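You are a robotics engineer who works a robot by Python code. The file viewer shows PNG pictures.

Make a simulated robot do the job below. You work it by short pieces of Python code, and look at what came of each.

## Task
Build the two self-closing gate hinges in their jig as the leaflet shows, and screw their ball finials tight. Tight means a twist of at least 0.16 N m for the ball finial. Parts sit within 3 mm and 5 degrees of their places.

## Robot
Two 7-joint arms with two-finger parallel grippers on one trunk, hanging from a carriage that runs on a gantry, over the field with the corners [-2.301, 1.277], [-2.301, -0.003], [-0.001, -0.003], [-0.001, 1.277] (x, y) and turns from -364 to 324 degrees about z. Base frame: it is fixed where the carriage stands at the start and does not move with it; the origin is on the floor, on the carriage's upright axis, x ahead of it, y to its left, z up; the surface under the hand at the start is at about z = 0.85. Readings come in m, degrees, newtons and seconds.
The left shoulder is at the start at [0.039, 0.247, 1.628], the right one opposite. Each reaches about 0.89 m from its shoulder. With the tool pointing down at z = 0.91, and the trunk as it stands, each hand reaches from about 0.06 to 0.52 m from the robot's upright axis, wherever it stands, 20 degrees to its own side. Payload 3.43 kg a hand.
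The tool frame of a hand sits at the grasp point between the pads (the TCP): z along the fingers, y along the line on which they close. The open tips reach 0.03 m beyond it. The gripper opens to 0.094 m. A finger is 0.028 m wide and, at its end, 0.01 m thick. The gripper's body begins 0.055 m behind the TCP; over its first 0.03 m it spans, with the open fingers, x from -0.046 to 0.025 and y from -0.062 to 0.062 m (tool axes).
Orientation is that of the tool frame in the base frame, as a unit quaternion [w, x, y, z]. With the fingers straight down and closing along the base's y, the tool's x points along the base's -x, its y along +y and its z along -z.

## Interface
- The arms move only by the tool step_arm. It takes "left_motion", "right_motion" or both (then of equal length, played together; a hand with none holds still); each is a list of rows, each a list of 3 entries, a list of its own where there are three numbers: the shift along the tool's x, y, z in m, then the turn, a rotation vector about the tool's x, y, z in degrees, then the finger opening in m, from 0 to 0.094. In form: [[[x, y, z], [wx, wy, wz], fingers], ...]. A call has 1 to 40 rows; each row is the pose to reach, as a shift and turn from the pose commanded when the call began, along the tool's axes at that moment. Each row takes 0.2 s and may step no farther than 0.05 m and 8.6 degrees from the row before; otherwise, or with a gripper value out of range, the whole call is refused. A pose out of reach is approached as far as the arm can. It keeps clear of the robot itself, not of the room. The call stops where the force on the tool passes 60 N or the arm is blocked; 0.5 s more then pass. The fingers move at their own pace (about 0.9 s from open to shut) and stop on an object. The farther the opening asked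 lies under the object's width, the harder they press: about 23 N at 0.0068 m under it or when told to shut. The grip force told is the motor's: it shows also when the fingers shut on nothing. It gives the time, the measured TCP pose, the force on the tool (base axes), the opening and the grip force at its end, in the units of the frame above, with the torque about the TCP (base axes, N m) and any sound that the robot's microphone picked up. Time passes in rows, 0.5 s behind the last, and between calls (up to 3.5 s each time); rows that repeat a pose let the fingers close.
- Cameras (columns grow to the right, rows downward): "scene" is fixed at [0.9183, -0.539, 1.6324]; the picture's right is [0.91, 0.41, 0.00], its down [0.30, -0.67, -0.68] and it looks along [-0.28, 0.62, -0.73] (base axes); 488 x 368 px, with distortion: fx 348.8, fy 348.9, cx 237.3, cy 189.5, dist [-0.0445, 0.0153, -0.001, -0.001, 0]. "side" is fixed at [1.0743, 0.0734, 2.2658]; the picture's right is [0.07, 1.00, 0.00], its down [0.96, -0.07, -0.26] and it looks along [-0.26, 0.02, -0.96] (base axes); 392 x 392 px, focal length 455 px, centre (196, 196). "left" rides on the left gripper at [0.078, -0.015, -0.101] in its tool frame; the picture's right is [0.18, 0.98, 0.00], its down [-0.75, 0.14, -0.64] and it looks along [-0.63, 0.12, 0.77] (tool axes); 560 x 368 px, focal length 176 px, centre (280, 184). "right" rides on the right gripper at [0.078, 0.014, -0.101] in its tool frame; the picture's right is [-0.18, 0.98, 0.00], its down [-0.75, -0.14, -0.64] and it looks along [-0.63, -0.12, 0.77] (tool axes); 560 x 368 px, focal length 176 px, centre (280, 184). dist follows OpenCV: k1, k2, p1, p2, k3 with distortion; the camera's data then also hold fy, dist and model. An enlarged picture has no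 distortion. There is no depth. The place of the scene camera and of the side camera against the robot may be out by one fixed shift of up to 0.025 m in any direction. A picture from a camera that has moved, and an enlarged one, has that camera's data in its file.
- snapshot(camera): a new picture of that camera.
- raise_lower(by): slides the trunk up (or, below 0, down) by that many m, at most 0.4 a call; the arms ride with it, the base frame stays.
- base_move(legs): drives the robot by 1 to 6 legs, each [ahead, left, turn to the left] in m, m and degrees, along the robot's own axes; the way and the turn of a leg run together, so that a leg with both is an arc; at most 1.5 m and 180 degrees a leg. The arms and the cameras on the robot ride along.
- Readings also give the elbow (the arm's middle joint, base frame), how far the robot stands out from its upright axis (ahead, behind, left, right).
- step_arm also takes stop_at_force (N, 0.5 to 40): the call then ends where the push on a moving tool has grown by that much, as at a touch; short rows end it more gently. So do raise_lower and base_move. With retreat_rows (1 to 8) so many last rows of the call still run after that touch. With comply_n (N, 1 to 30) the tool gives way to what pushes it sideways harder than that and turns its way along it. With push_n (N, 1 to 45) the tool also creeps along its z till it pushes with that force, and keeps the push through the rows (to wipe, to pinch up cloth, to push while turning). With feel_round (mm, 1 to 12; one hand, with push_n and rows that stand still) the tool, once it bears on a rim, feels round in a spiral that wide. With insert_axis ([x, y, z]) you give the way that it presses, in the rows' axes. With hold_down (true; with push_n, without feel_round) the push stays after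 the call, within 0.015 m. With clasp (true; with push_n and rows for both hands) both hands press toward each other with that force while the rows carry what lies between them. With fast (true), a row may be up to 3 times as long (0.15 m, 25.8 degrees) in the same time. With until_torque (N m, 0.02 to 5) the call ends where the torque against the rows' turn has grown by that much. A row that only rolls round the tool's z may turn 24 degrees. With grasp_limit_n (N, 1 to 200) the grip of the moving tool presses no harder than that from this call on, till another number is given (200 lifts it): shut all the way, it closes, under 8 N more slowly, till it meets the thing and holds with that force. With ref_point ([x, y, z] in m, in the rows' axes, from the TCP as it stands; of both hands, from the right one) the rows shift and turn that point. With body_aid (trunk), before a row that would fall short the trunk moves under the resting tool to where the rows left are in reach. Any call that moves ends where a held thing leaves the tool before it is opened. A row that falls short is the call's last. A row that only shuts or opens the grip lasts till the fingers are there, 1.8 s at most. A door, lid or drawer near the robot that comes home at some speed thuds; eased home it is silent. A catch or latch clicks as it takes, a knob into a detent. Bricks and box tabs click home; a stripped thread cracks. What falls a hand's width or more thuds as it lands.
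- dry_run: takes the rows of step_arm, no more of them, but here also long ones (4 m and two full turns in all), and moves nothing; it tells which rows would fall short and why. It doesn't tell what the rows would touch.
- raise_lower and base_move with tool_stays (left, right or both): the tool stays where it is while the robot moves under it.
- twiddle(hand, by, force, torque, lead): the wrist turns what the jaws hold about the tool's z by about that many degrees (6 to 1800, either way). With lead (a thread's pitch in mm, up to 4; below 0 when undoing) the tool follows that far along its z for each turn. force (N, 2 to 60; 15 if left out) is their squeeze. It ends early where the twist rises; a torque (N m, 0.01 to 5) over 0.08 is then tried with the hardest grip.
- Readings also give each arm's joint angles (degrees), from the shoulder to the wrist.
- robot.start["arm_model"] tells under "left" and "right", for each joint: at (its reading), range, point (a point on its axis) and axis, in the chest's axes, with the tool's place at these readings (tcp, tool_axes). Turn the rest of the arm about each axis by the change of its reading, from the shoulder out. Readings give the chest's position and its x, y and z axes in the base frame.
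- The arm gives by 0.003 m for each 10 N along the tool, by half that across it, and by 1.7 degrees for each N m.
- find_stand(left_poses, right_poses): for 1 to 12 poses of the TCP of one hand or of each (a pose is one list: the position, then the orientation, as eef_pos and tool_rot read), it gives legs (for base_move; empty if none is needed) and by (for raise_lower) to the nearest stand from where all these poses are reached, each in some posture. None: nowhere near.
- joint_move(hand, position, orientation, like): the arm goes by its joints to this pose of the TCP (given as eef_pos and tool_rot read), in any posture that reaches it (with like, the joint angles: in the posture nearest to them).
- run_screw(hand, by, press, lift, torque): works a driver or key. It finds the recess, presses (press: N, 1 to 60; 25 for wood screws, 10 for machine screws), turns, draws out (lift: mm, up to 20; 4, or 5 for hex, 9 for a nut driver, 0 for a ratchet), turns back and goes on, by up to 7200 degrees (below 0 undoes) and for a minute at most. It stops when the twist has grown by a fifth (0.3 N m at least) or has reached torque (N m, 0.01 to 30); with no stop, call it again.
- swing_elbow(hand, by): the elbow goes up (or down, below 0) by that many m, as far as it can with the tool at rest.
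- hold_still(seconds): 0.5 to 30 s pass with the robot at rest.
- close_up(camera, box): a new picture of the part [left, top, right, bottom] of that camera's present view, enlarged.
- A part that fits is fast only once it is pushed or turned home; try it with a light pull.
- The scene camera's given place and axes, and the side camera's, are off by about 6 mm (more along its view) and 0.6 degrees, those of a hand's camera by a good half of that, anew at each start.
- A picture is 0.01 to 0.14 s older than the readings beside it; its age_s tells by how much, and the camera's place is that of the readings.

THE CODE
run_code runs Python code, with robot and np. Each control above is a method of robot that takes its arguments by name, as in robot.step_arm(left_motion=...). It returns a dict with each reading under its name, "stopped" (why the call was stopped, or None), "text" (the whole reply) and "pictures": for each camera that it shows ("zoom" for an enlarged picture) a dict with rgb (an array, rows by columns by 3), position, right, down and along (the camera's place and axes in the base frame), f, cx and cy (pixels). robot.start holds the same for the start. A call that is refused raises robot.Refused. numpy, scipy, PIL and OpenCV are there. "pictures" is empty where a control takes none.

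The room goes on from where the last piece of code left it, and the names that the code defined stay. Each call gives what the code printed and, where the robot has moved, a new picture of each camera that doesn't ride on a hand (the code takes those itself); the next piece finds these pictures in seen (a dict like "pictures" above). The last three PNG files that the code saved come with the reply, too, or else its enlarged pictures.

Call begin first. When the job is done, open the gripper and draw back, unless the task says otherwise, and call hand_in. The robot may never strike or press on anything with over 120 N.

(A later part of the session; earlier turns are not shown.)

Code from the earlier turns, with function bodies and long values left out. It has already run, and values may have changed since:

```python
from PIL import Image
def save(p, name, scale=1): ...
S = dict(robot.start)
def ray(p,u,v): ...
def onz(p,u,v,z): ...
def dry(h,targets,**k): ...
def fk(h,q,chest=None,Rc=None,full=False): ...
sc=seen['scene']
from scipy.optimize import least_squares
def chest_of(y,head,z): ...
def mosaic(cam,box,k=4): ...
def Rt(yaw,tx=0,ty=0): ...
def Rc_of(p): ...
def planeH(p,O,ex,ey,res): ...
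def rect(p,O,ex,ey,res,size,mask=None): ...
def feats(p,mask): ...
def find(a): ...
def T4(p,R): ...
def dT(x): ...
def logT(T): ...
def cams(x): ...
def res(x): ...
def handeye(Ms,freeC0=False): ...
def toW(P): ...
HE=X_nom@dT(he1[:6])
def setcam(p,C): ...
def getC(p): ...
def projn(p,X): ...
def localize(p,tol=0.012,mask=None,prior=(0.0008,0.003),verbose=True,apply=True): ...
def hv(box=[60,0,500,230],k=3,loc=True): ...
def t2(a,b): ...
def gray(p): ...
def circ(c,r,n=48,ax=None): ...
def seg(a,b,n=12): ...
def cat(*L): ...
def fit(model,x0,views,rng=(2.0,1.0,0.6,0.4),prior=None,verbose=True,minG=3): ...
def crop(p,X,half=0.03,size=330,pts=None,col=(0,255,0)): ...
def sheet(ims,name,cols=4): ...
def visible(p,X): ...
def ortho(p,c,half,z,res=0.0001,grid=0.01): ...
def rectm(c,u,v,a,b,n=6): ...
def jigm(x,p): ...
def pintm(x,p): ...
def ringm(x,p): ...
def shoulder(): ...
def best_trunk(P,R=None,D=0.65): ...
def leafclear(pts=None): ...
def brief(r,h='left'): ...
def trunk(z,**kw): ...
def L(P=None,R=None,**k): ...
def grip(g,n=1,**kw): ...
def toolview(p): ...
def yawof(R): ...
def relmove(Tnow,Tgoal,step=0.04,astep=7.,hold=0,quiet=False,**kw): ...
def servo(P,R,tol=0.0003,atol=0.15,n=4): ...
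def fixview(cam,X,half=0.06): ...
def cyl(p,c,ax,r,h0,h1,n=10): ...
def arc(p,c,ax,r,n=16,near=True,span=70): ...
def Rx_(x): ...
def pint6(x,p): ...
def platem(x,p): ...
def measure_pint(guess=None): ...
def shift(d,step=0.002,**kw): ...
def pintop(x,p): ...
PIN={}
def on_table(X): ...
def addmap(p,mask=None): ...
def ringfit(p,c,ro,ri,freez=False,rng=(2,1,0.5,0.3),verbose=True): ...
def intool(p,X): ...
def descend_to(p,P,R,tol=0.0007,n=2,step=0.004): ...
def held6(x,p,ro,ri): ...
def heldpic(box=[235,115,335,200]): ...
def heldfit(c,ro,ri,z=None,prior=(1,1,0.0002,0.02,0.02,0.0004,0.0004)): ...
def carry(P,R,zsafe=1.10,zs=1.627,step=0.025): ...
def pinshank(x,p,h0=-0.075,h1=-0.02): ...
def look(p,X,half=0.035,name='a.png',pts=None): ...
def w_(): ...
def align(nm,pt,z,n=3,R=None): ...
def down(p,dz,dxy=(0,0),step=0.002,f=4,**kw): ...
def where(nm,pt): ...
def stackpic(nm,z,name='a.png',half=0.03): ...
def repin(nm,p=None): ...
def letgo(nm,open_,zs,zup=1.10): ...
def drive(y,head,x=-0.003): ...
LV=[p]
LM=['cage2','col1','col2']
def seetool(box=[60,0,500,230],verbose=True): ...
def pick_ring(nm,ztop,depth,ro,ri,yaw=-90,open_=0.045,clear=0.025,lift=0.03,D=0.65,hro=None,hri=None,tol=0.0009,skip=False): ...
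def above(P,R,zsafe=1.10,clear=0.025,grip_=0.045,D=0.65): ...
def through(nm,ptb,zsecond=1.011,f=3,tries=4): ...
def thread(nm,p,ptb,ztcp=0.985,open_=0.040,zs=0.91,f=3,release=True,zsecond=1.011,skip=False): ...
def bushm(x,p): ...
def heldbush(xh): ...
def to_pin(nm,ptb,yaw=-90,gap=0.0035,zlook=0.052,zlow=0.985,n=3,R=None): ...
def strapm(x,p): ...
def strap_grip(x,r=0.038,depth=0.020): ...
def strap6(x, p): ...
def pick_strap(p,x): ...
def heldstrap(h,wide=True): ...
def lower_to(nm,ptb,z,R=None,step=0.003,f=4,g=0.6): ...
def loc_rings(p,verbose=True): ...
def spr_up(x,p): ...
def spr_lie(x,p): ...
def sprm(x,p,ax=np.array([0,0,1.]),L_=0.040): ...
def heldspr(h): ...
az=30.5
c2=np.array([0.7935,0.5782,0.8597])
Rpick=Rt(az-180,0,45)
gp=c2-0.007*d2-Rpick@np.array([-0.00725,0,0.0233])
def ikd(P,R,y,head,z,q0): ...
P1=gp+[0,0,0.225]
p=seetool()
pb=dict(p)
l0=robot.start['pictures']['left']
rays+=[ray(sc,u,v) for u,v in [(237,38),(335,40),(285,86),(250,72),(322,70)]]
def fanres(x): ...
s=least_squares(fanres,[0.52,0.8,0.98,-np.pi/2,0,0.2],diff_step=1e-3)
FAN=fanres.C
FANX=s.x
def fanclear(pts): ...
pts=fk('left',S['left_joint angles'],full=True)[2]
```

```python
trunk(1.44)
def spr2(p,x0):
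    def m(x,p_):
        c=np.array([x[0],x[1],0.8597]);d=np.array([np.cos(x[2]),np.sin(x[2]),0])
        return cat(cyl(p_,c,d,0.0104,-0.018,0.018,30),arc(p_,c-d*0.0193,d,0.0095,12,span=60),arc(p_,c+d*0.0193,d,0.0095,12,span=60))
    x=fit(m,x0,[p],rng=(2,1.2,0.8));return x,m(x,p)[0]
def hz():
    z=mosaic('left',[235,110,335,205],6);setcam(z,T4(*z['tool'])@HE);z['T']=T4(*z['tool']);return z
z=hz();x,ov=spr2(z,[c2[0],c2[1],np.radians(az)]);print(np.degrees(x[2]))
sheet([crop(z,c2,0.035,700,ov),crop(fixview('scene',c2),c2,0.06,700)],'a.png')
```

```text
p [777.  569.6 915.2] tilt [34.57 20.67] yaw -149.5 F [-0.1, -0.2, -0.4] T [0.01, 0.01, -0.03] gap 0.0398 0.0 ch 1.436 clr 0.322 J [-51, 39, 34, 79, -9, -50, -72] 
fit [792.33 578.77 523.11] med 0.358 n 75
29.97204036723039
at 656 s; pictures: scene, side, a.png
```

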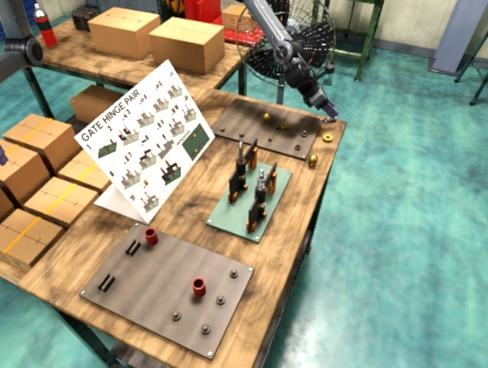

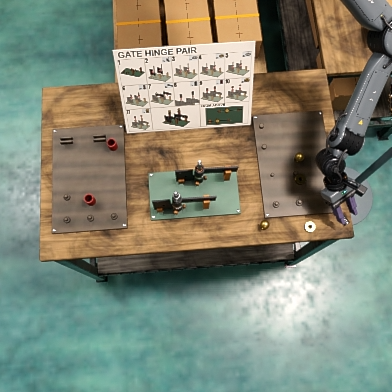

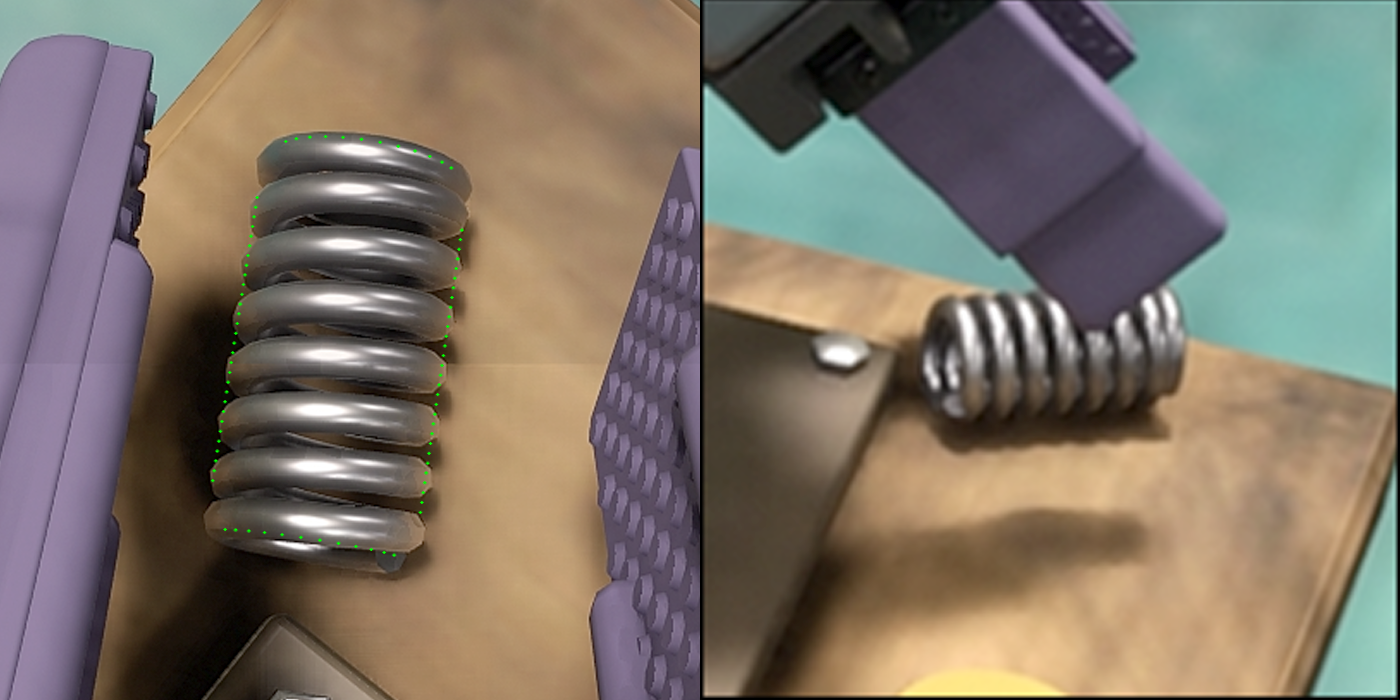

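```python
az=30.1;d2=np.array([np.cos(np.radians(az)),np.sin(np.radians(az)),0]);c2=np.array([x[0],x[1],0.8597])-0.0005*d2
Rpick=Rt(az-180,0,45);gp=c2-0.007*d2-Rpick@np.array([-0.00725,0,0.0233])+[0,0,0.001]
L(gp,Rpick,step=0.002,stop_at_force=3)
z=hz();x,ov=spr2(z,[c2[0],c2[1],np.radians(az)]);print(np.degrees(x[2]),'in tool',intool(z,[x[0],x[1],0.8597])*1000)
sheet([crop(z,c2,0.035,700,ov),crop(fixview('scene',c2),c2,0.06,700)],'a.png')
```

```text
p [777.  569.  881.7] tilt [35.34 19.88] yaw -149.7 F [0.1, 0.7, -0.4] T [0.01, -0.02, -0.03] gap 0.0398 0.0 ch 1.436 clr 0.315 J [-47, 40, 26, 72, -4, -46, -72] 
   > left joints allow a turn about the tool's z of: [170.0, -360.0]
fit [792.4  577.8  532.68] med 0.274 n 81
30.520141790004157 in tool [-3.0348 -0.1521 28.0977]
at 660 s; pictures: scene, side, a.png
```

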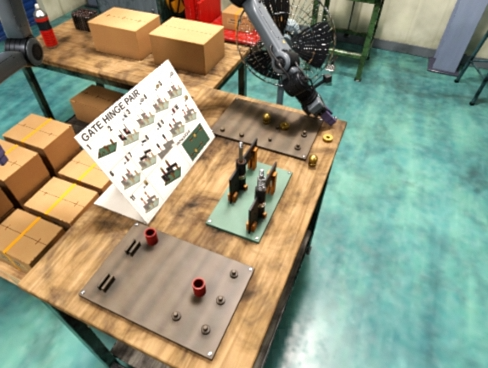

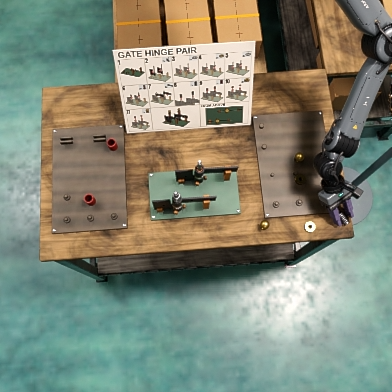

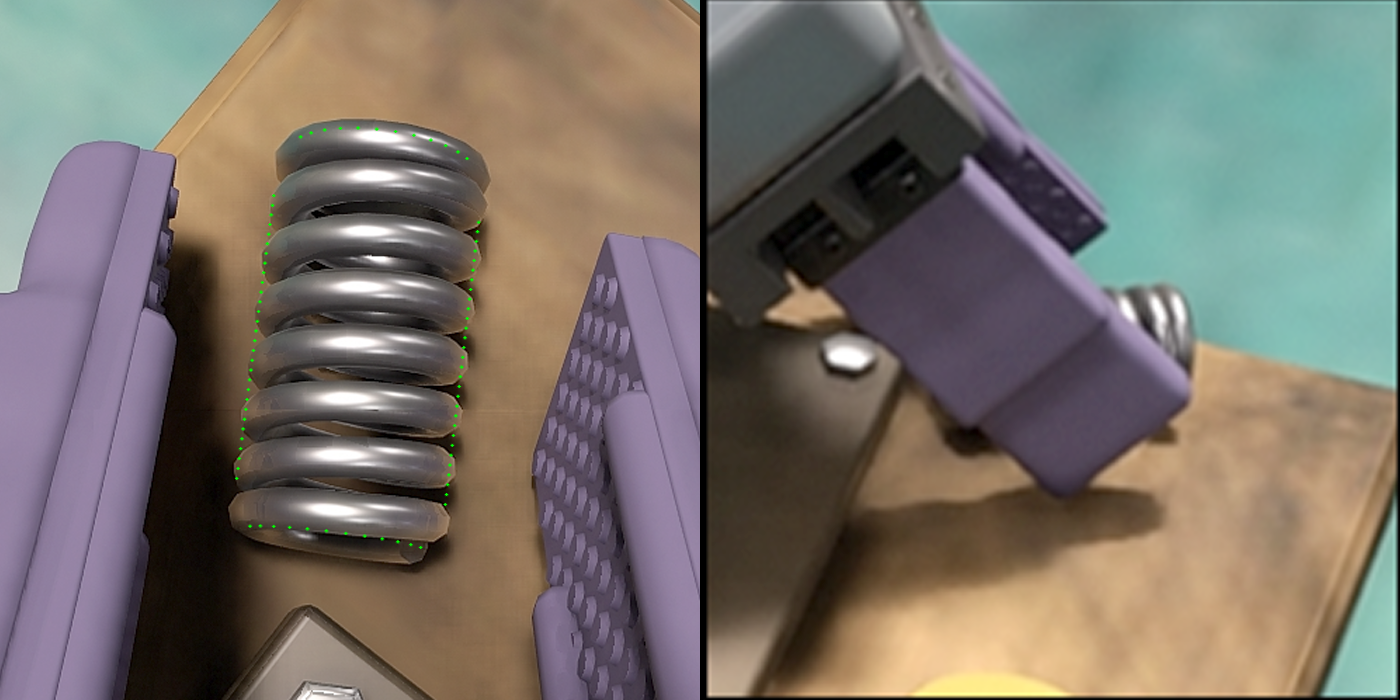

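```python
grip(0.0,2)
z=hz();x,ov=spr2(z,x);hs=intool(z,[x[0],x[1],0.8597]);ds=z['T'][:3,:3].T@np.array([np.cos(x[2]),np.sin(x[2]),0]);print(hs*1000,ds)
im0=crop(z,c2,0.035,600,ov)
shift([0,0,0.012],step=0.002,hold=2)
def heldspr2(hs,ds):
    z=heldpic([235,110,335,205]);ov=cat(cyl(z,hs,ds,0.0104,-0.018,0.018,30),arc(z,hs-ds*0.0193,ds,0.0095,12,span=60),arc(z,hs+ds*0.0193,ds,0.0095,12,span=60))[0]
    return crop(z,hs,0.035,600,ov)
sheet([im0,heldspr2(hs,ds),crop(fixview('scene',c2),c2,0.06,600)],'a.png')
```

```text
p [774.7 568.5 882.3] tilt [35.34 19.88] yaw -149.7 F [0.2, -1.1, -0.4] T [-0.02, 0.02, 0.0] gap 0.0197 22.8 ch 1.436 clr 0.315 J [-47, 40, 26, 72, -4, -46, -72] 
   > left_mean force: [-0.02, -0.03, 0.06]
   > left joints allow a turn about the tool's z of: [170.0, -360.0]
fit [791.71 576.81 568.66] med 0.109 n 75
[-2.6552  1.0628 29.3406] [ 0.706  -0.0483  0.7066]
p [777.3 570.4 892.8] tilt [35.34 19.88] yaw -149.7 F [0.1, -0.5, -0.8] T [0.01, 0.01, -0.02] gap 0.0197 22.8 ch 1.436 clr 0.318 J [-49, 40, 29, 75, -6, -47, -72] 
   > left_mean force: [0.03, -0.07, -0.48]
   > left joints allow a turn about the tool's z of: [170.0, -360.0]
at 663 s; pictures: scene, side, a.png
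```

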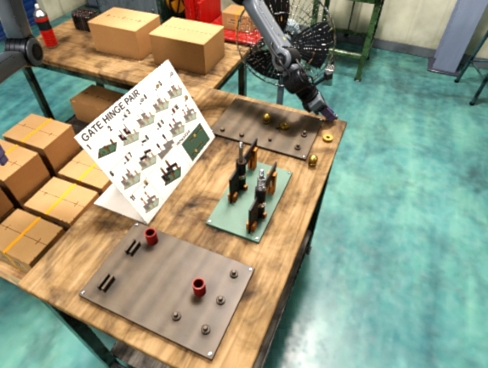

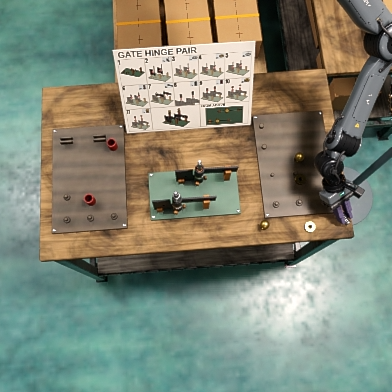

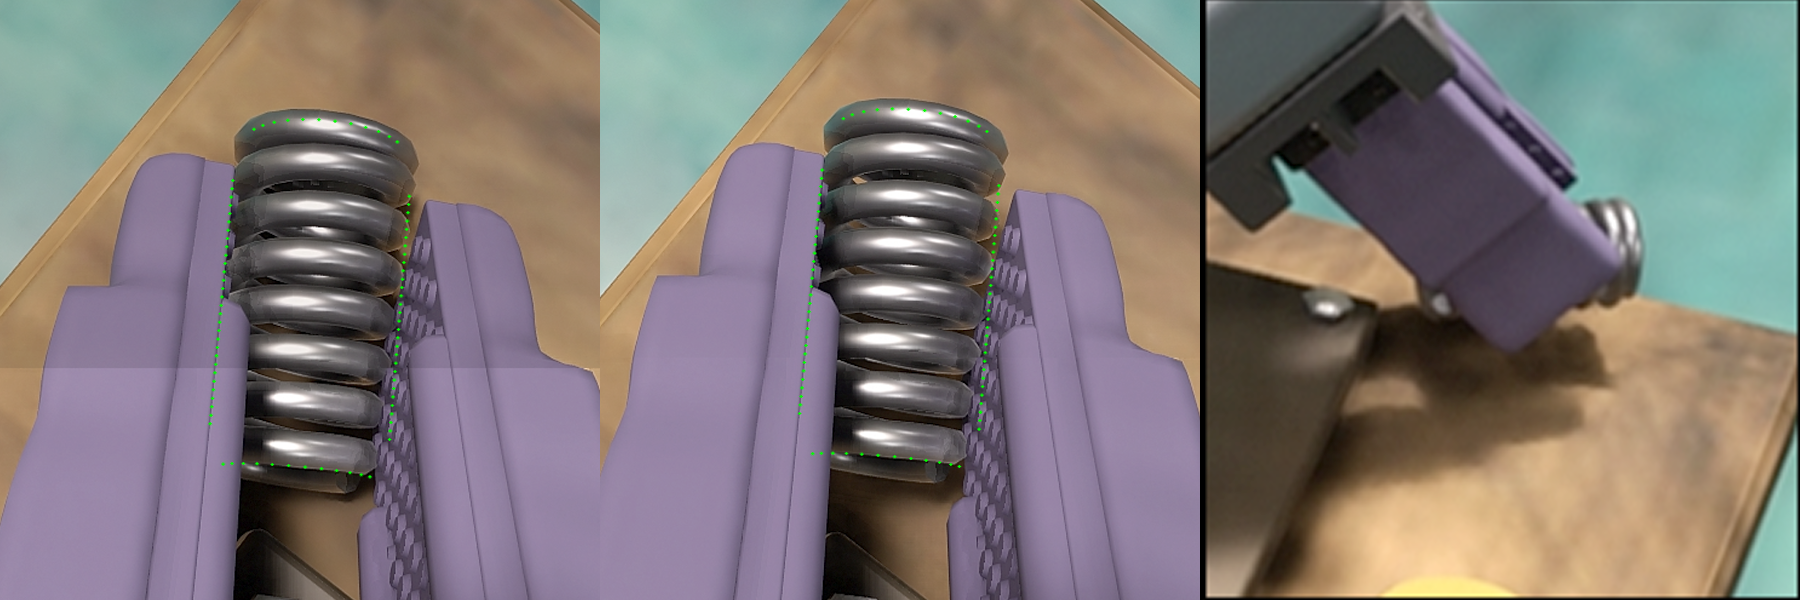

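```python
hs=np.array([-0.0028,0.0003,0.0287]);ds=np.array([0.7071,0,0.7071])
shift([-0.03,-0.03,0.02],step=0.005)
trunk(1.63)
for P,R in [([0.68,0.47,1.12],Rt(-120,0,15)),([0.66,0.44,1.12],Rt(-50,0,0)),([0.66,0.42,1.12],Rt(0,0,-15)),([0.66,0.40,1.12],Rt(0,0,-45))]:
    d=dry('left',[(P,R)]);assert 'every row' in d,d
    L(P,R,step=0.02,astep=4);print(S['left_elbow'])
sheet([heldspr2(hs,ds)],'b.png')
p=seetool();save(p,'a.png')
```

```text
p [745.7 536.8 911.6] tilt [35.23 19.97] yaw -149.8 F [0.3, 0.1, -0.3] T [-0.01, 0.03, 0.0] gap 0.0197 22.6 ch 1.436 clr 0.301 J [-52, 38, 30, 86, -5, -55, -70] 
   > left joints allow a turn about the tool's z of: [150.0, -360.0]
p [ 746.6  537.8 1102.5] tilt [35.23 19.97] yaw -149.8 F [0.4, 0.0, -0.5] T [0.0, 0.01, -0.01] gap 0.0197 22.9 ch 1.627 clr 0.394 J [-52, 38, 30, 86, -5, -55, -71] 
p [ 678.9  471.3 1121.3] tilt [ 7.71 12.99] yaw -119.9 F [-0.2, 0.2, 0.0] T [0.01, -0.01, -0.03] gap 0.0197 23.2 ch 1.627 clr 0.265 J [-11, 12, 74, 90, -51, -89, -69] 
   > left joints allow a turn about the tool's z of: [140.0, -360.0]
[0.3193, 0.4805, 1.3067]
p [ 660.4  437.5 1119.1] tilt [-0.21  0.1 ] yaw -50.1 F [-0.4, 0.0, 0.1] T [-0.04, 0.0, 0.01] gap 0.0197 23.2 ch 1.627 clr 0.207 J [4, 5, 84, 92, -24, -98, -38] 
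   > left joints allow a turn about the tool's z of: [170.0, -280.0]
[0.3119, 0.395, 1.2954]
p [ 661.6  420.4 1120.4] tilt [15.    0.11] yaw -0.0 F [0.0, -0.6, -0.3] T [0.03, -0.03, 0.01] gap 0.0197 23.1 ch 1.627 clr 0.202 J [0, -4, 76, 102, 0, -82, -4] 
   > left joints allow a turn about the tool's z of: [300.0, -350.0]
[0.249, 0.3956, 1.2859]
p [ 657.5  399.2 1120.9] tilt [40.28 -0.02] yaw 0.4 F [-0.3, -0.2, -0.2] T [0.02, -0.01, 0.0] gap 0.0197 22.9 ch 1.627 clr 0.237 J [-26, -6, 50, 107, 7, -45, 23] 
   > left joints allow a turn about the tool's z of: [280.0, -30.0]
[0.1895, 0.5225, 1.3111]
loc: n 79 / 86 med 0.169 d mm [ 1.42  0.31 -2.  ] deg [-0.06 -0.03  0.02]
  tool(pic) [ 658.93  399.53 1118.96] tilt [40.3  -0.05] yaw 0.44
at 681 s; pictures: scene, side, b.png, a.png
```

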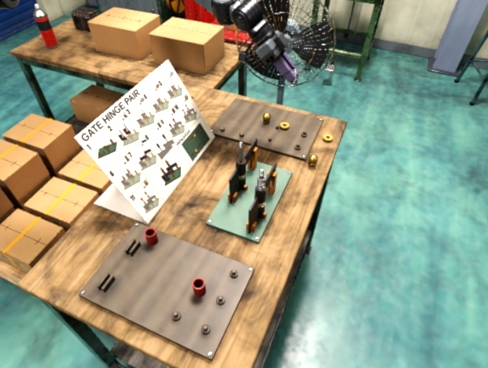

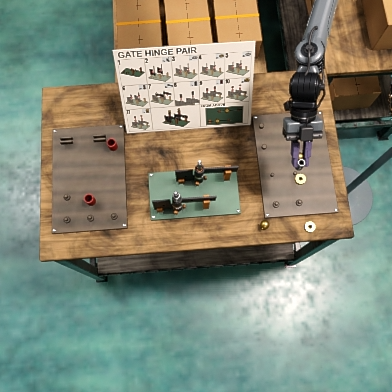

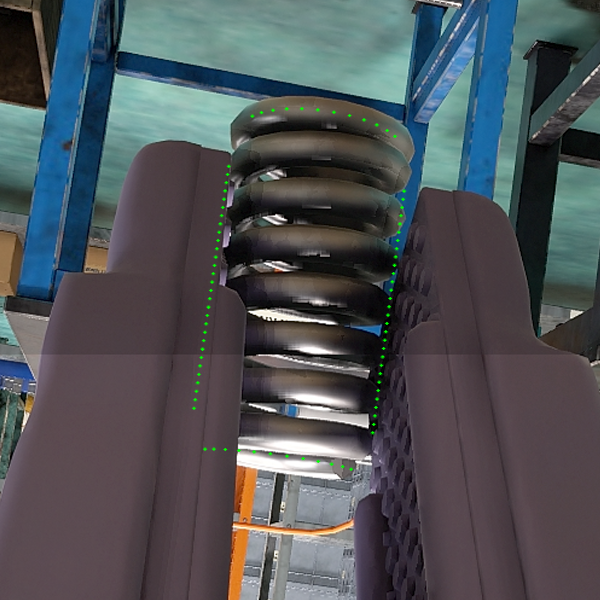

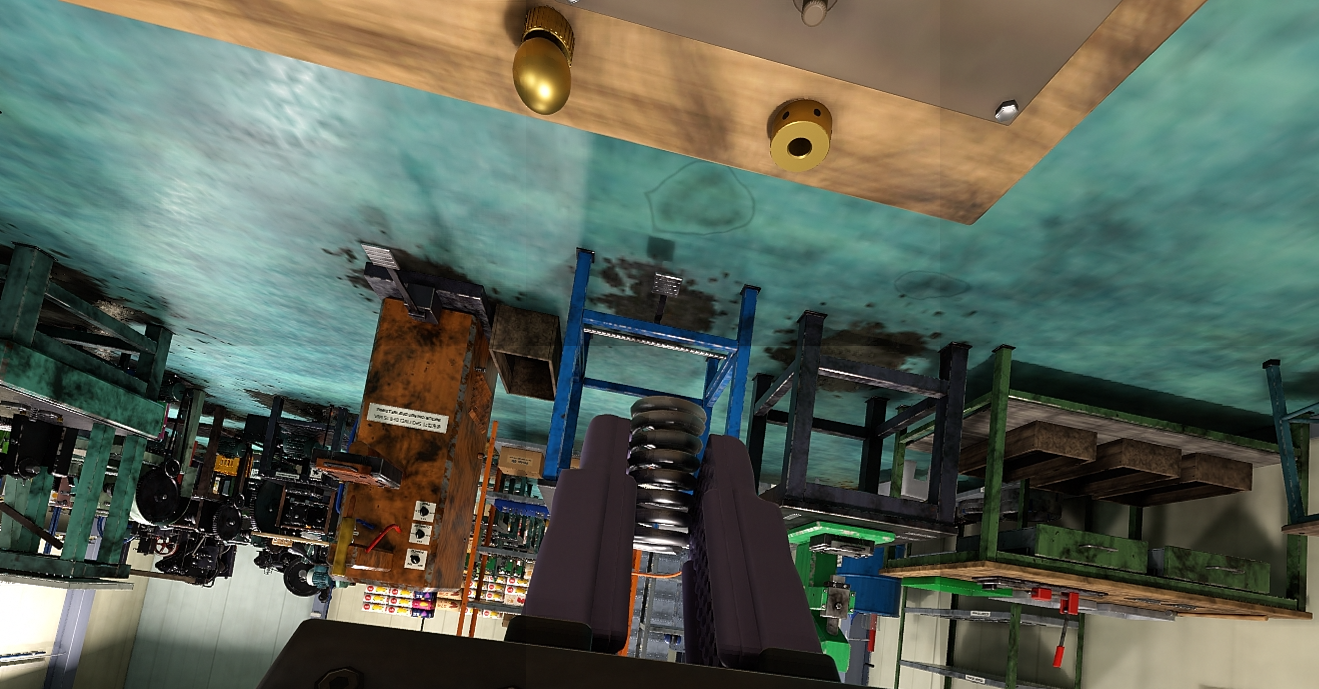

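```python
drive(0.15,-72)
Rplace=Rt(0,0,-45);ptb=hs+ds*0.0205
P=np.array([*PIN['N'][:2],1.047])-Rplace@ptb;print(P)
L([P[0],P[1],1.12],Rplace,step=0.015,quiet=True)
L(P,Rplace,step=0.005,hold=1)
p=seetool()
def sprw(x,p_):
    bot=np.array(x[:3]);ax=np.array([x[3],x[4],1.]);ax/=np.linalg.norm(ax);top=bot+ax*0.04
    if p_['cam']=='side': return cat(circ(top-ax*0.002,0.0105,32),circ(top-ax*0.002,0.0068,24))
    return cat(cyl(p_,bot,ax,0.0104,0.001,0.012,14),arc(p_,bot+ax*0.001,ax,0.0103,12,span=60))
w=(p['T']@np.r_[ptb,1])[:3]
qs=[fixview('scene',w+[0,0,0.01]),fixview('side',w+[0,0,0.01])]
ov=lambda x,p_: np.vstack([sprw(x,p_)[0],pintop(PIN['N'],p_)[0]])
x0=[*w,0,0]
sheet([crop(q_,w+[0,0,0.01],0.04,600,ov(x0,q_)) for q_ in [p]+qs],'a.png')
```

```text
p [ 656.7  185.5 1120.6] tilt [40.2  -0.06] yaw 0.2 F [-0.5, -0.3, -0.8] T [-0.01, 0.02, 0.01] gap 0.0197 23.2 ch 1.626 clr 0.184 J [-26, -6, 50, 107, 7, -45, 24] 
[-0.0065, 0.1521, -72.5] right [-0.104, -0.353, 1.1424] [-0.2122, -0.0085, 1.2906]
[0.6022 0.1265 1.0858]
p [ 603.4  125.4 1085.8] tilt [40.53  0.04] yaw 0.1 F [0.2, -0.4, -0.9] T [-0.02, 0.03, 0.0] gap 0.0197 22.7 ch 1.626 clr 0.151 J [-25, -10, 36, 105, 25, -39, 15] 
   > left joints allow a turn about the tool's z of: [320.0, -10.0]
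loc: n 250 / 301 med 0.183 d mm [ 0.2   0.33 -1.3 ] deg [-0.09 -0.03 -0.04]
  tool(pic) [ 603.62  125.63 1084.53] tilt [40.55 -0.04] yaw 0.20
at 687 s; pictures: scene, side, a.png
```

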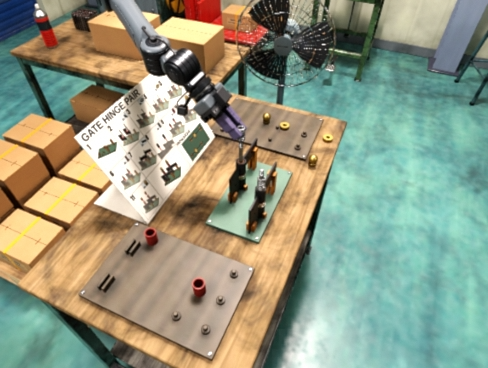

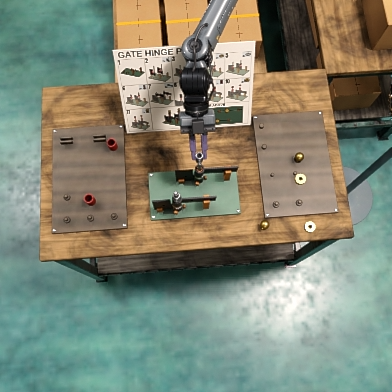

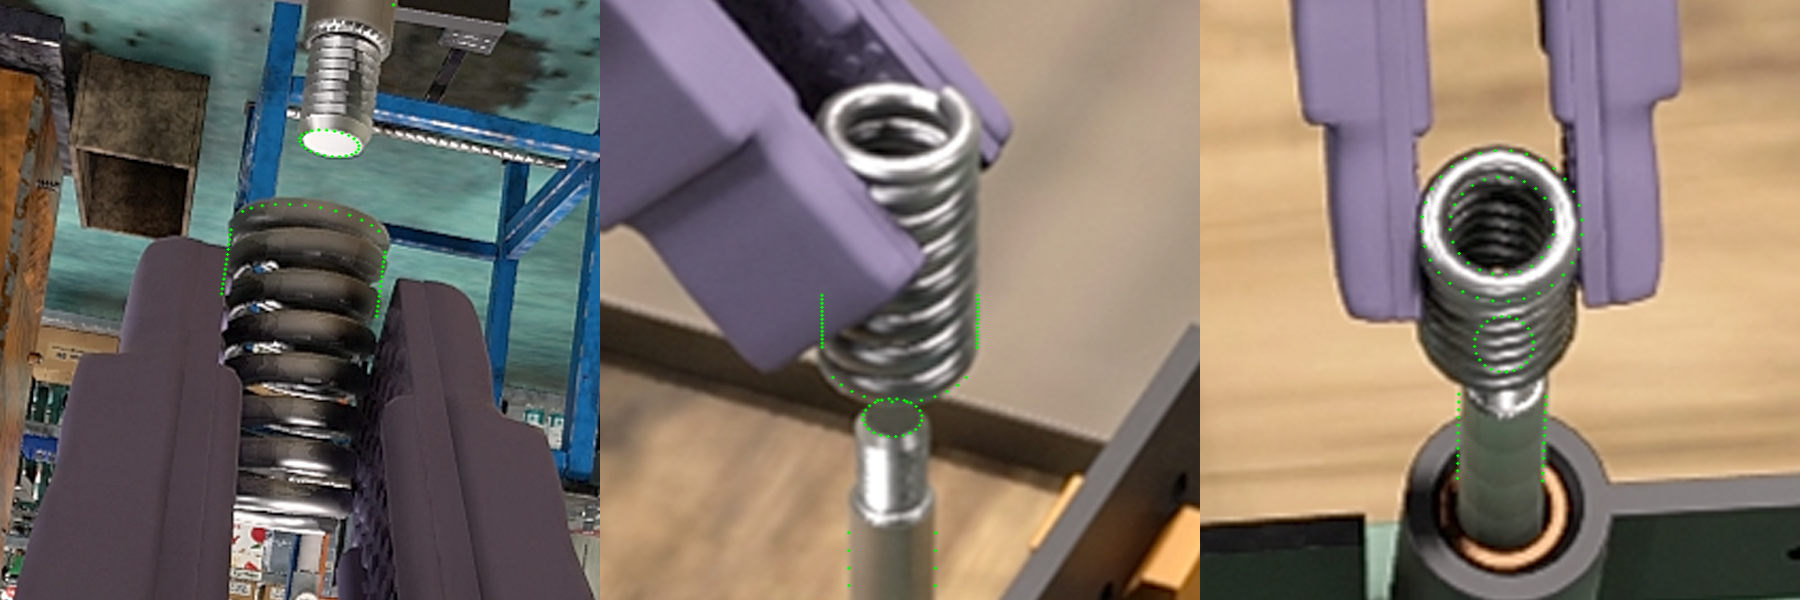

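```python
ptb=ptb+Rplace.T@np.array([-0.0002,-0.0001,0])
p=align('N',ptb,1.0385,n=3,R=Rplace)
assert p.get('loc') and np.linalg.norm(p['e'][:2])<0.0012
ok=thread('N',p,ptb,ztcp=1.009,open_=0.036,zs=0.98,release=False);print(ok)
if ok:
    p=where('N',ptb);w=p['w']
    sheet([crop(q_,w+[0,0,0.02],0.05,600) for q_ in [p,fixview('scene',w+[0,0,0.02]),fixview('side',w+[0,0,0.02])]],'a.png')
```

```text
align err [-1.17  1.06 -7.28] [ 0.13  0.05 -0.08] True
  align err [ 1.07 -0.39 -0.56] [ 0.1   0.02 -0.05] True
  align err [ 0.25 -0.79 -0.34] [ 0.09 -0.   -0.05] True
  align err [ 0.02  0.16 -0.11] [ 0.1   0.05 -0.08] True
p [ 602.7  127.2 1063.8] tilt [40.46  0.3 ] yaw 0.2 F [0.8, -0.7, -0.9] T [0.0, 0.01, 0.0] gap 0.0197 22.9 ch 1.626 clr 0.140 J [-24, -10, 36, 101, 24, -36, 16] 
   > left joints allow a turn about the tool's z of: [360.0, -10.0]
  part at [0.21 0.1 ] z 1025.2 tcp z 1064.0 True
p [ 602.8  125.4 1049.6] tilt [40.64  0.04] yaw 0.2 F [-0.1, 0.2, -0.6] T [0.0, 0.01, 0.0] gap 0.0197 23.2 ch 1.626 clr 0.131 J [-23, -10, 36, 98, 23, -34, 17] 
   > left joints allow a turn about the tool's z of: [360.0, -10.0]
  part at [0.   0.07] z 1010.4 tcp z 1049.2 True
p [ 602.4  125.6 1011.1] tilt [40.64  0.04] yaw 0.2 F [-0.1, 0.5, -0.6] T [-0.01, 0.0, -0.01] gap 0.0197 22.8 ch 1.626 clr 0.112 J [-21, -8, 37, 90, 22, -28, 19] 
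   > left joints allow a turn about the tool's z of: [360.0, -20.0]
  part at [ 0.4  -0.84] z 970.8 tcp z 1009.6 True
True
  part at [ 0.24 -0.67] z 971.0 tcp z 1009.8 True
at 699 s; pictures: scene, side, a.png
```

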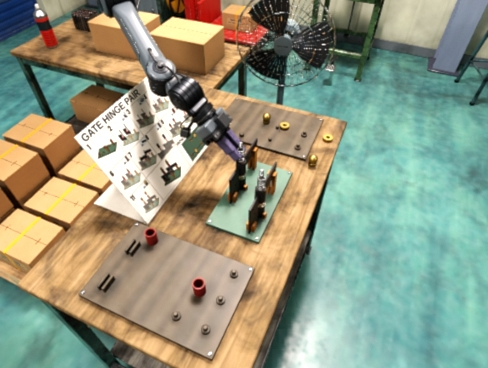

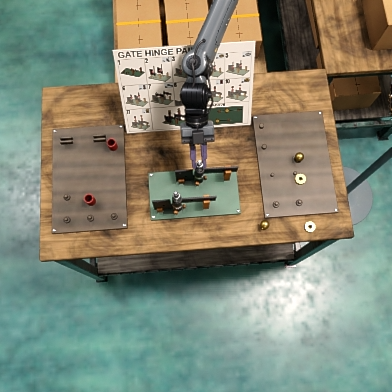

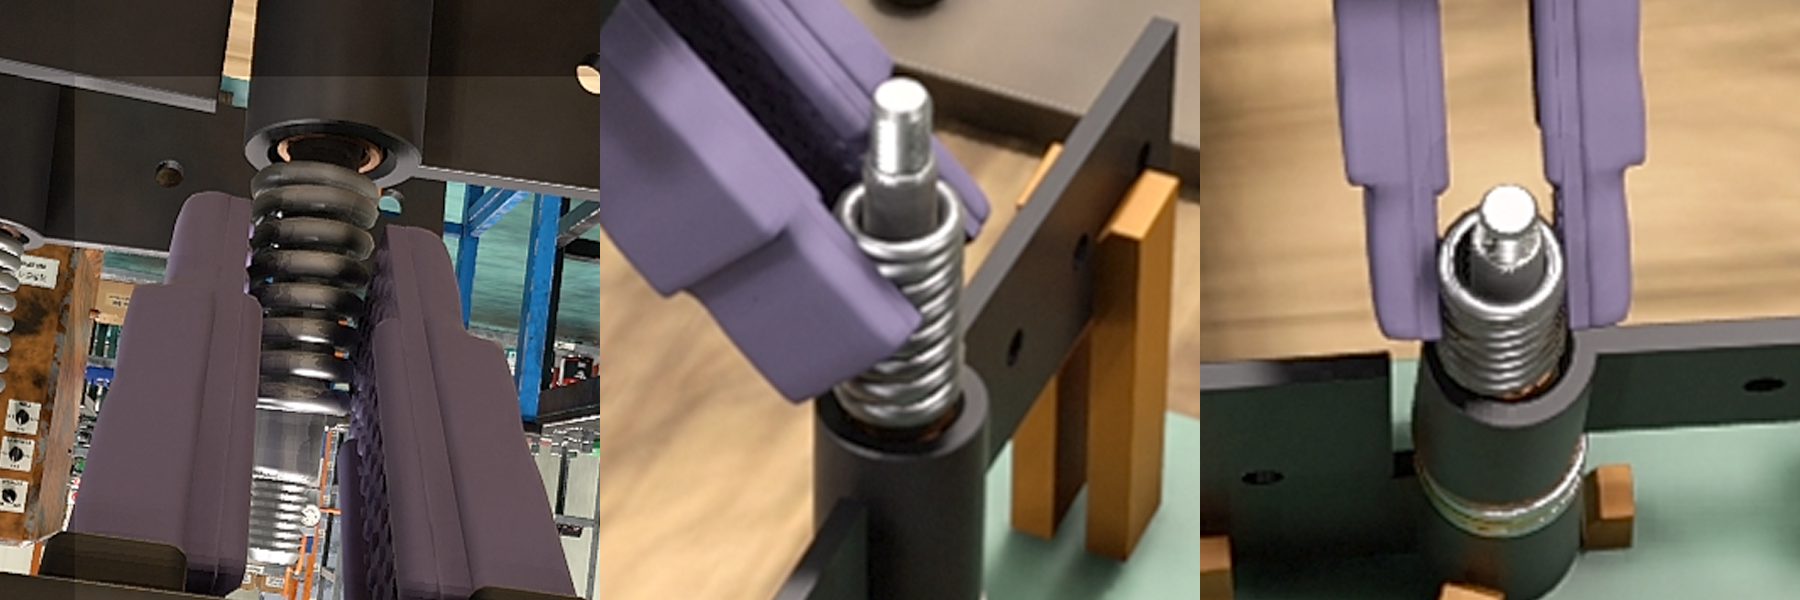

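```python
shift([0,0.0003,-0.003],step=0.001,stop_at_force=3)
letgo('N',0.038,0.98,zup=1.11)
Image.open('a.png').save('d.png')
L([0.63,0.12,1.125],Rt(0),step=0.02,astep=5)
L([0.66,0.10,1.12],Rt(-75),quiet=True)
drive(0.002,-86)
SV=[]
for P,R in [([0.66,0.06,1.10],Rt(-90)),([0.70,0.09,1.10],Rt(0))]:
    L(P,R,grip=0.094,hold=1,quiet=True);SV.append(seetool())
SPR={};ims=[]
for nm in 'NF':
    X=[*PIN[nm][:2],1.0];vs=[p for p in SV if visible(p,PIN[nm])]+[fixview('scene',X)]
    PIN[nm]=fit(pintop,PIN[nm],vs[:-1],rng=(1,0.6,0.4),prior=[1,1,1e-6])
    def m(x,p_):
        c=np.array(x[:3]);ez=np.array([0,0,1.])
        return cat(cyl(p_,c,ez,0.0104,-0.02,-0.002,16),arc(p_,c-ez*0.002,ez,0.0104,16,near=False,span=80))
    SPR[nm]=fit(m,[*PIN[nm][:2],1.005],vs,rng=(1.5,1,0.6));print(nm,(SPR[nm]-PIN[nm])*1000)
    ims+=[crop(p_,X,0.035,450,m(SPR[nm],p_)[0]) for p_ in vs]
sheet(ims,'a.png',3)
```

```text
p [ 603.7  127.8 1007.9] tilt [40.64  0.04] yaw 0.2 F [0.6, -0.3, -0.9] T [0.0, 0.0, 0.01] gap 0.0197 22.5 ch 1.626 clr 0.110 J [-21, -8, 37, 89, 22, -28, 20] 
   > left joints allow a turn about the tool's z of: [360.0, -20.0]
p [ 603.7  127.8 1007.8] tilt [40.64  0.04] yaw 0.2 F [0.7, -0.4, -1.0] T [0.01, -0.01, 0.05] gap 0.0375 0.0 ch 1.626 clr 0.110 J [-21, -8, 37, 89, 22, -28, 20] 
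   > left_mean force: [-0.02, 0.0, 0.15]
   > left joints allow a turn about the tool's z of: [360.0, -20.0]
p [ 604.4  127.8 1109.6] tilt [40.64  0.04] yaw 0.2 F [0.2, 0.3, -0.4] T [0.03, 0.03, 0.01] gap 0.0375 0.1 ch 1.626 clr 0.167 J [-26, -10, 36, 110, 26, -43, 14] 
   > left joints allow a turn about the tool's z of: [320.0, 0.0]
p [ 627.8  119.7 1126. ] tilt [-0.23  0.23] yaw -0.1 F [0.2, -0.6, 0.6] T [0.0, -0.01, -0.01] gap 0.0375 0.0 ch 1.626 clr 0.183 J [0, 0, 62, 99, 1, -100, 10] 
   > left joints allow a turn about the tool's z of: [230.0, -210.0]
p [ 631.1 -204.2 1119.3] tilt [ 0.08 -0.08] yaw -89.0 F [0.2, 0.1, -0.2] T [0.01, 0.0, -0.04] gap 0.0375 0.1 ch 1.628 clr 0.193 J [6, 5, 69, 90, -30, -98, -42] 
[-0.003, 0.0079, -85.8] right [-0.2202, -0.4592, 1.1426] [-0.2419, -0.1005, 1.2915]
loc: n 655 / 714 med 0.149 d mm [0.21 0.85 0.18] deg [-0.07  0.08 -0.1 ]
  tool(pic) [ 659.92   59.61 1099.25] tilt [-0.33 -0.31] yaw -90.10
loc: n 412 / 482 med 0.191 d mm [ 0.13 -0.84 -1.  ] deg [0.01 0.1  0.08]
  tool(pic) [ 701.35   89.98 1100.78] tilt [0.13 0.24] yaw 0.19
fit [ 624.42  127.02 1034.39] med 0.057 n 90
fit [ 624.71  127.01 1005.34] med 0.143 n 125
N [  0.289   -0.0047 -29.044 ]
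fit [ 714.1    51.02 1034.53] med 0.102 n 92
fit [ 714.48   51.29 1006.68] med 0.306 n 121
F [  0.3814   0.2645 -27.8575]
at 718 s; pictures: scene, side, d.png, a.png
```

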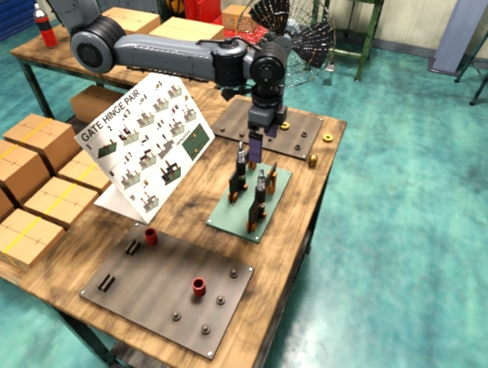

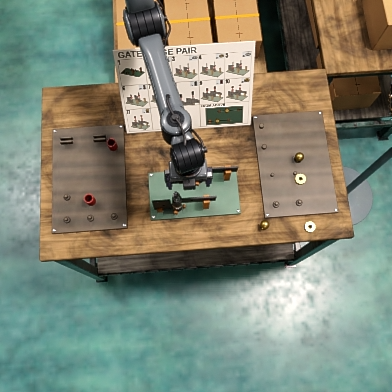

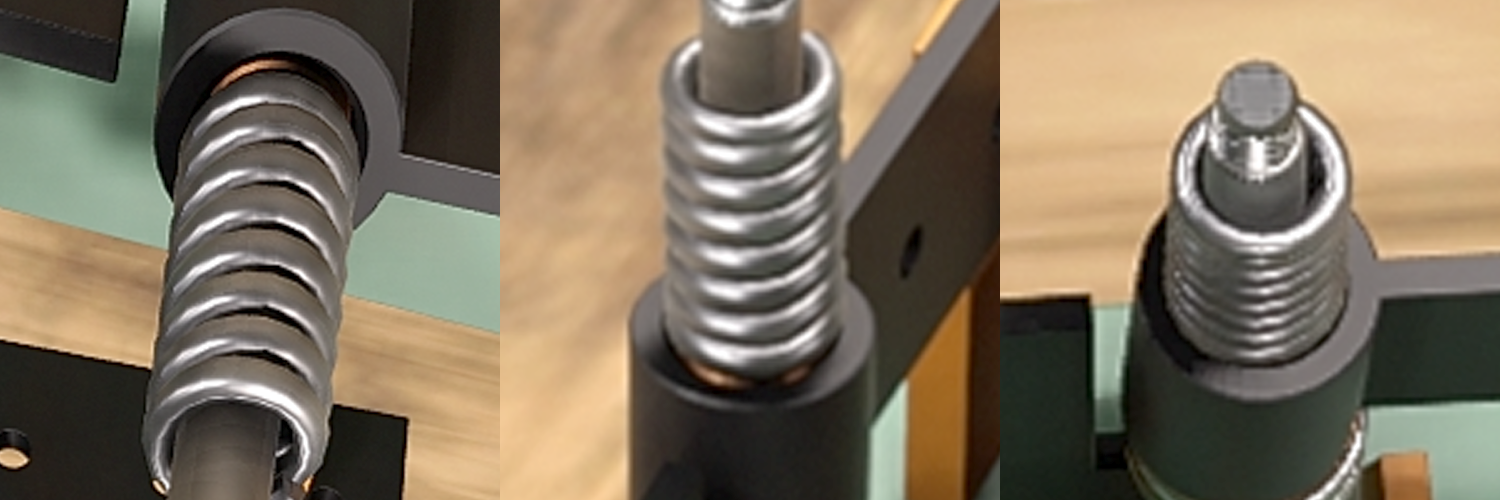

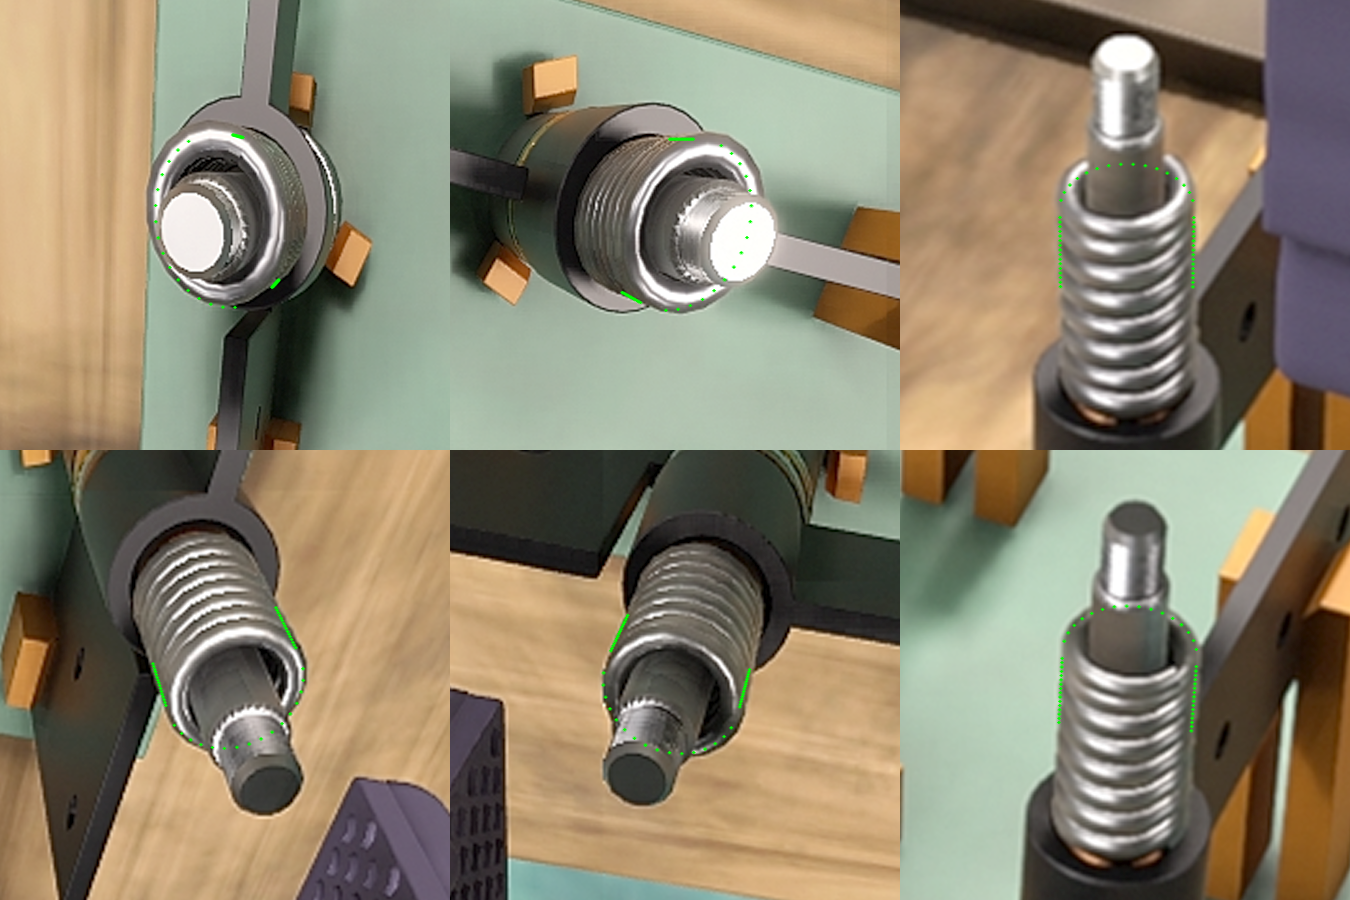

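```python
print(ikd([0.489,-0.150,0.917],Rt(-90),0.008,-85.8,1.627,[0,0,60,70,-25,-60,-40]),ikd([0.489,-0.150,1.1],Rt(-90),0.008,-85.8,1.627,[0,0,60,100,-25,-100,-40]))
ZR=0.9011;LM[:]=[]
xh=pick_ring('red2',ZR,0.015,0.0148,0.01166,open_=0.045,lift=0.02,hro=0.0146,hri=0.012)
Image.open('b.png').save('d.png')
def heldtube(xh,L_,ro,rtop=None):
    z=heldpic([225,95,345,200])
    def m(x,p):
        top=np.array(x[:3]);bot=np.array([x[3],x[4],x[2]+L_]);ax=(bot-top)/np.linalg.norm(bot-top)
        return cat(circ(top,xh[5],30),circ(top,xh[6],30),arc(p,bot-ax*0.0004,ax,ro,24,span=65),cyl(p,top,ax,ro,0.02,L_-0.001,8))
    x=fit(m,[*xh[:3],xh[0],xh[1]],[z],rng=(0.8,0.5,0.3),prior=[0.0003,0.0003,1e-6,1,1])
    sheet([crop(z,[0,0,0.035],0.032,700,m(x,z)[0])],'b.png');return np.array([x[3],x[4],x[2]+L_])
ptb=heldtube(xh,0.040,0.015)
assert 0.026<S['left_finger_gap']<0.031
p=to_pin('F',ptb,zlook=0.055,zlow=1.01,n=2)
look(p,PIN['F']+[0,0,0.01])
```

```text
(array([-16.,   1.,  43.,  75., -24., -61., -24.]), np.float64(0.0), array([0.268, 0.059, 1.295]), np.float64(0.14)) (array([-12., -16.,  54., 114.,   1., -94., -61.]), np.float64(0.0), array([0.174, 0.029, 1.298]), np.float64(0.187))
trunk 1.549 h 0.475
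p [ 670.9 -225.5 1021.4] tilt [-0.08 -0.08] yaw -90.2 F [0.9, -0.1, -0.8] T [-0.02, -0.02, 0.07] gap 0.0454 0.0 ch 1.552 clr 0.146 J [7, 13, 64, 76, -27, -92, -42] 
p [ 670.4 -226.8  941.1] tilt [-0.08 -0.08] yaw -90.2 F [0.5, -0.5, -0.3] T [-0.01, -0.03, 0.01] gap 0.0454 0.0 ch 1.552 clr 0.164 J [5, 18, 57, 60, -22, -77, -41] 
   > left joints allow a turn about the tool's z of: [240.0, -360.0]
loc: n 85 / 95 med 0.164 d mm [-0.86 -0.78 -0.35] deg [-0.12 -0.07 -0.11]
  tool(pic) [ 669.51 -227.82  940.93] tilt [-0.01 -0.21] yaw -90.28
fit [ 672.25 -226.28  901.1    14.8    11.66] med 0.074 n 74
p [ 674.6 -225.5  917. ] tilt [-0.08 -0.08] yaw -89.7 F [-0.1, -1.0, 0.6] T [-0.02, 0.0, 0.02] gap 0.0454 0.2 ch 1.552 clr 0.178 J [6, 20, 55, 52, -20, -71, -42] 
   > left joints allow a turn about the tool's z of: [280.0, -360.0]
  err [-2.1   0.68 -0.3 ] tilt [-0.11 -0.25] True
  err [0.49 0.65 0.71] tilt [-0.09 -0.13] True
p [ 672.9 -226.3  915.1] tilt [-0.24  0.24] yaw -89.8 F [0.1, -0.4, -0.4] T [-0.02, -0.03, -0.01] gap 0.0291 23.6 ch 1.552 clr 0.178 J [6, 20, 55, 52, -20, -71, -42] 
   > left_mean force: [0.14, 0.16, -0.07]
   > left joints allow a turn about the tool's z of: [280.0, -360.0]
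fit [ 672.4  -226.16  901.1    14.8    11.66] med 0.056 n 66
in tool [ 0.64    0.1742 13.9255]
p [ 672.7 -224.5  936.7] tilt [-0.24  0.4 ] yaw -89.7 F [-0.1, 0.2, 0.0] T [0.01, -0.03, 0.01] gap 0.0291 22.8 ch 1.552 clr 0.169 J [6, 19, 57, 58, -22, -76, -41] 
   > left joints allow a turn about the tool's z of: [240.0, -360.0]
held [ 0.51  0.08 13.93] tilt [0.3 0. ] r [15.04 11.79]
fit [ 0.53  0.08 13.93  0.25  0.39] med 0.049 n 95
p [ 672.  -222.8 1141.9] tilt [-0.08  0.24] yaw -89.8 F [0.1, 0.1, -0.7] T [0.01, -0.01, 0.01] gap 0.0291 23.1 ch 1.624 clr 0.211 J [10, 12, 67, 84, -27, -100, -44] 
p [ 713.    52.3 1144.7] tilt [ 0.16 -0.32] yaw -90.3 F [-0.1, 0.3, -1.2] T [-0.01, 0.02, -0.02] gap 0.0291 22.7 ch 1.624 clr 0.219 J [2, 16, 105, 83, -36, -101, -73] 
   > left joints allow a turn about the tool's z of: [130.0, -330.0]
  pin F moved [-0.02 -0.02  0.  ] True
  align err [-1.43  0.39  1.82] [ 0.24  0.13 -0.24] True
  align err [-0.05  0.47  0.3 ] [-0.26 -0.07  0.29] True
  align err [ 0.04  0.46 -0.44] [-0.23 -0.08  0.27] True
at 739 s; pictures: scene, side, b.png, c.png, a.png
```

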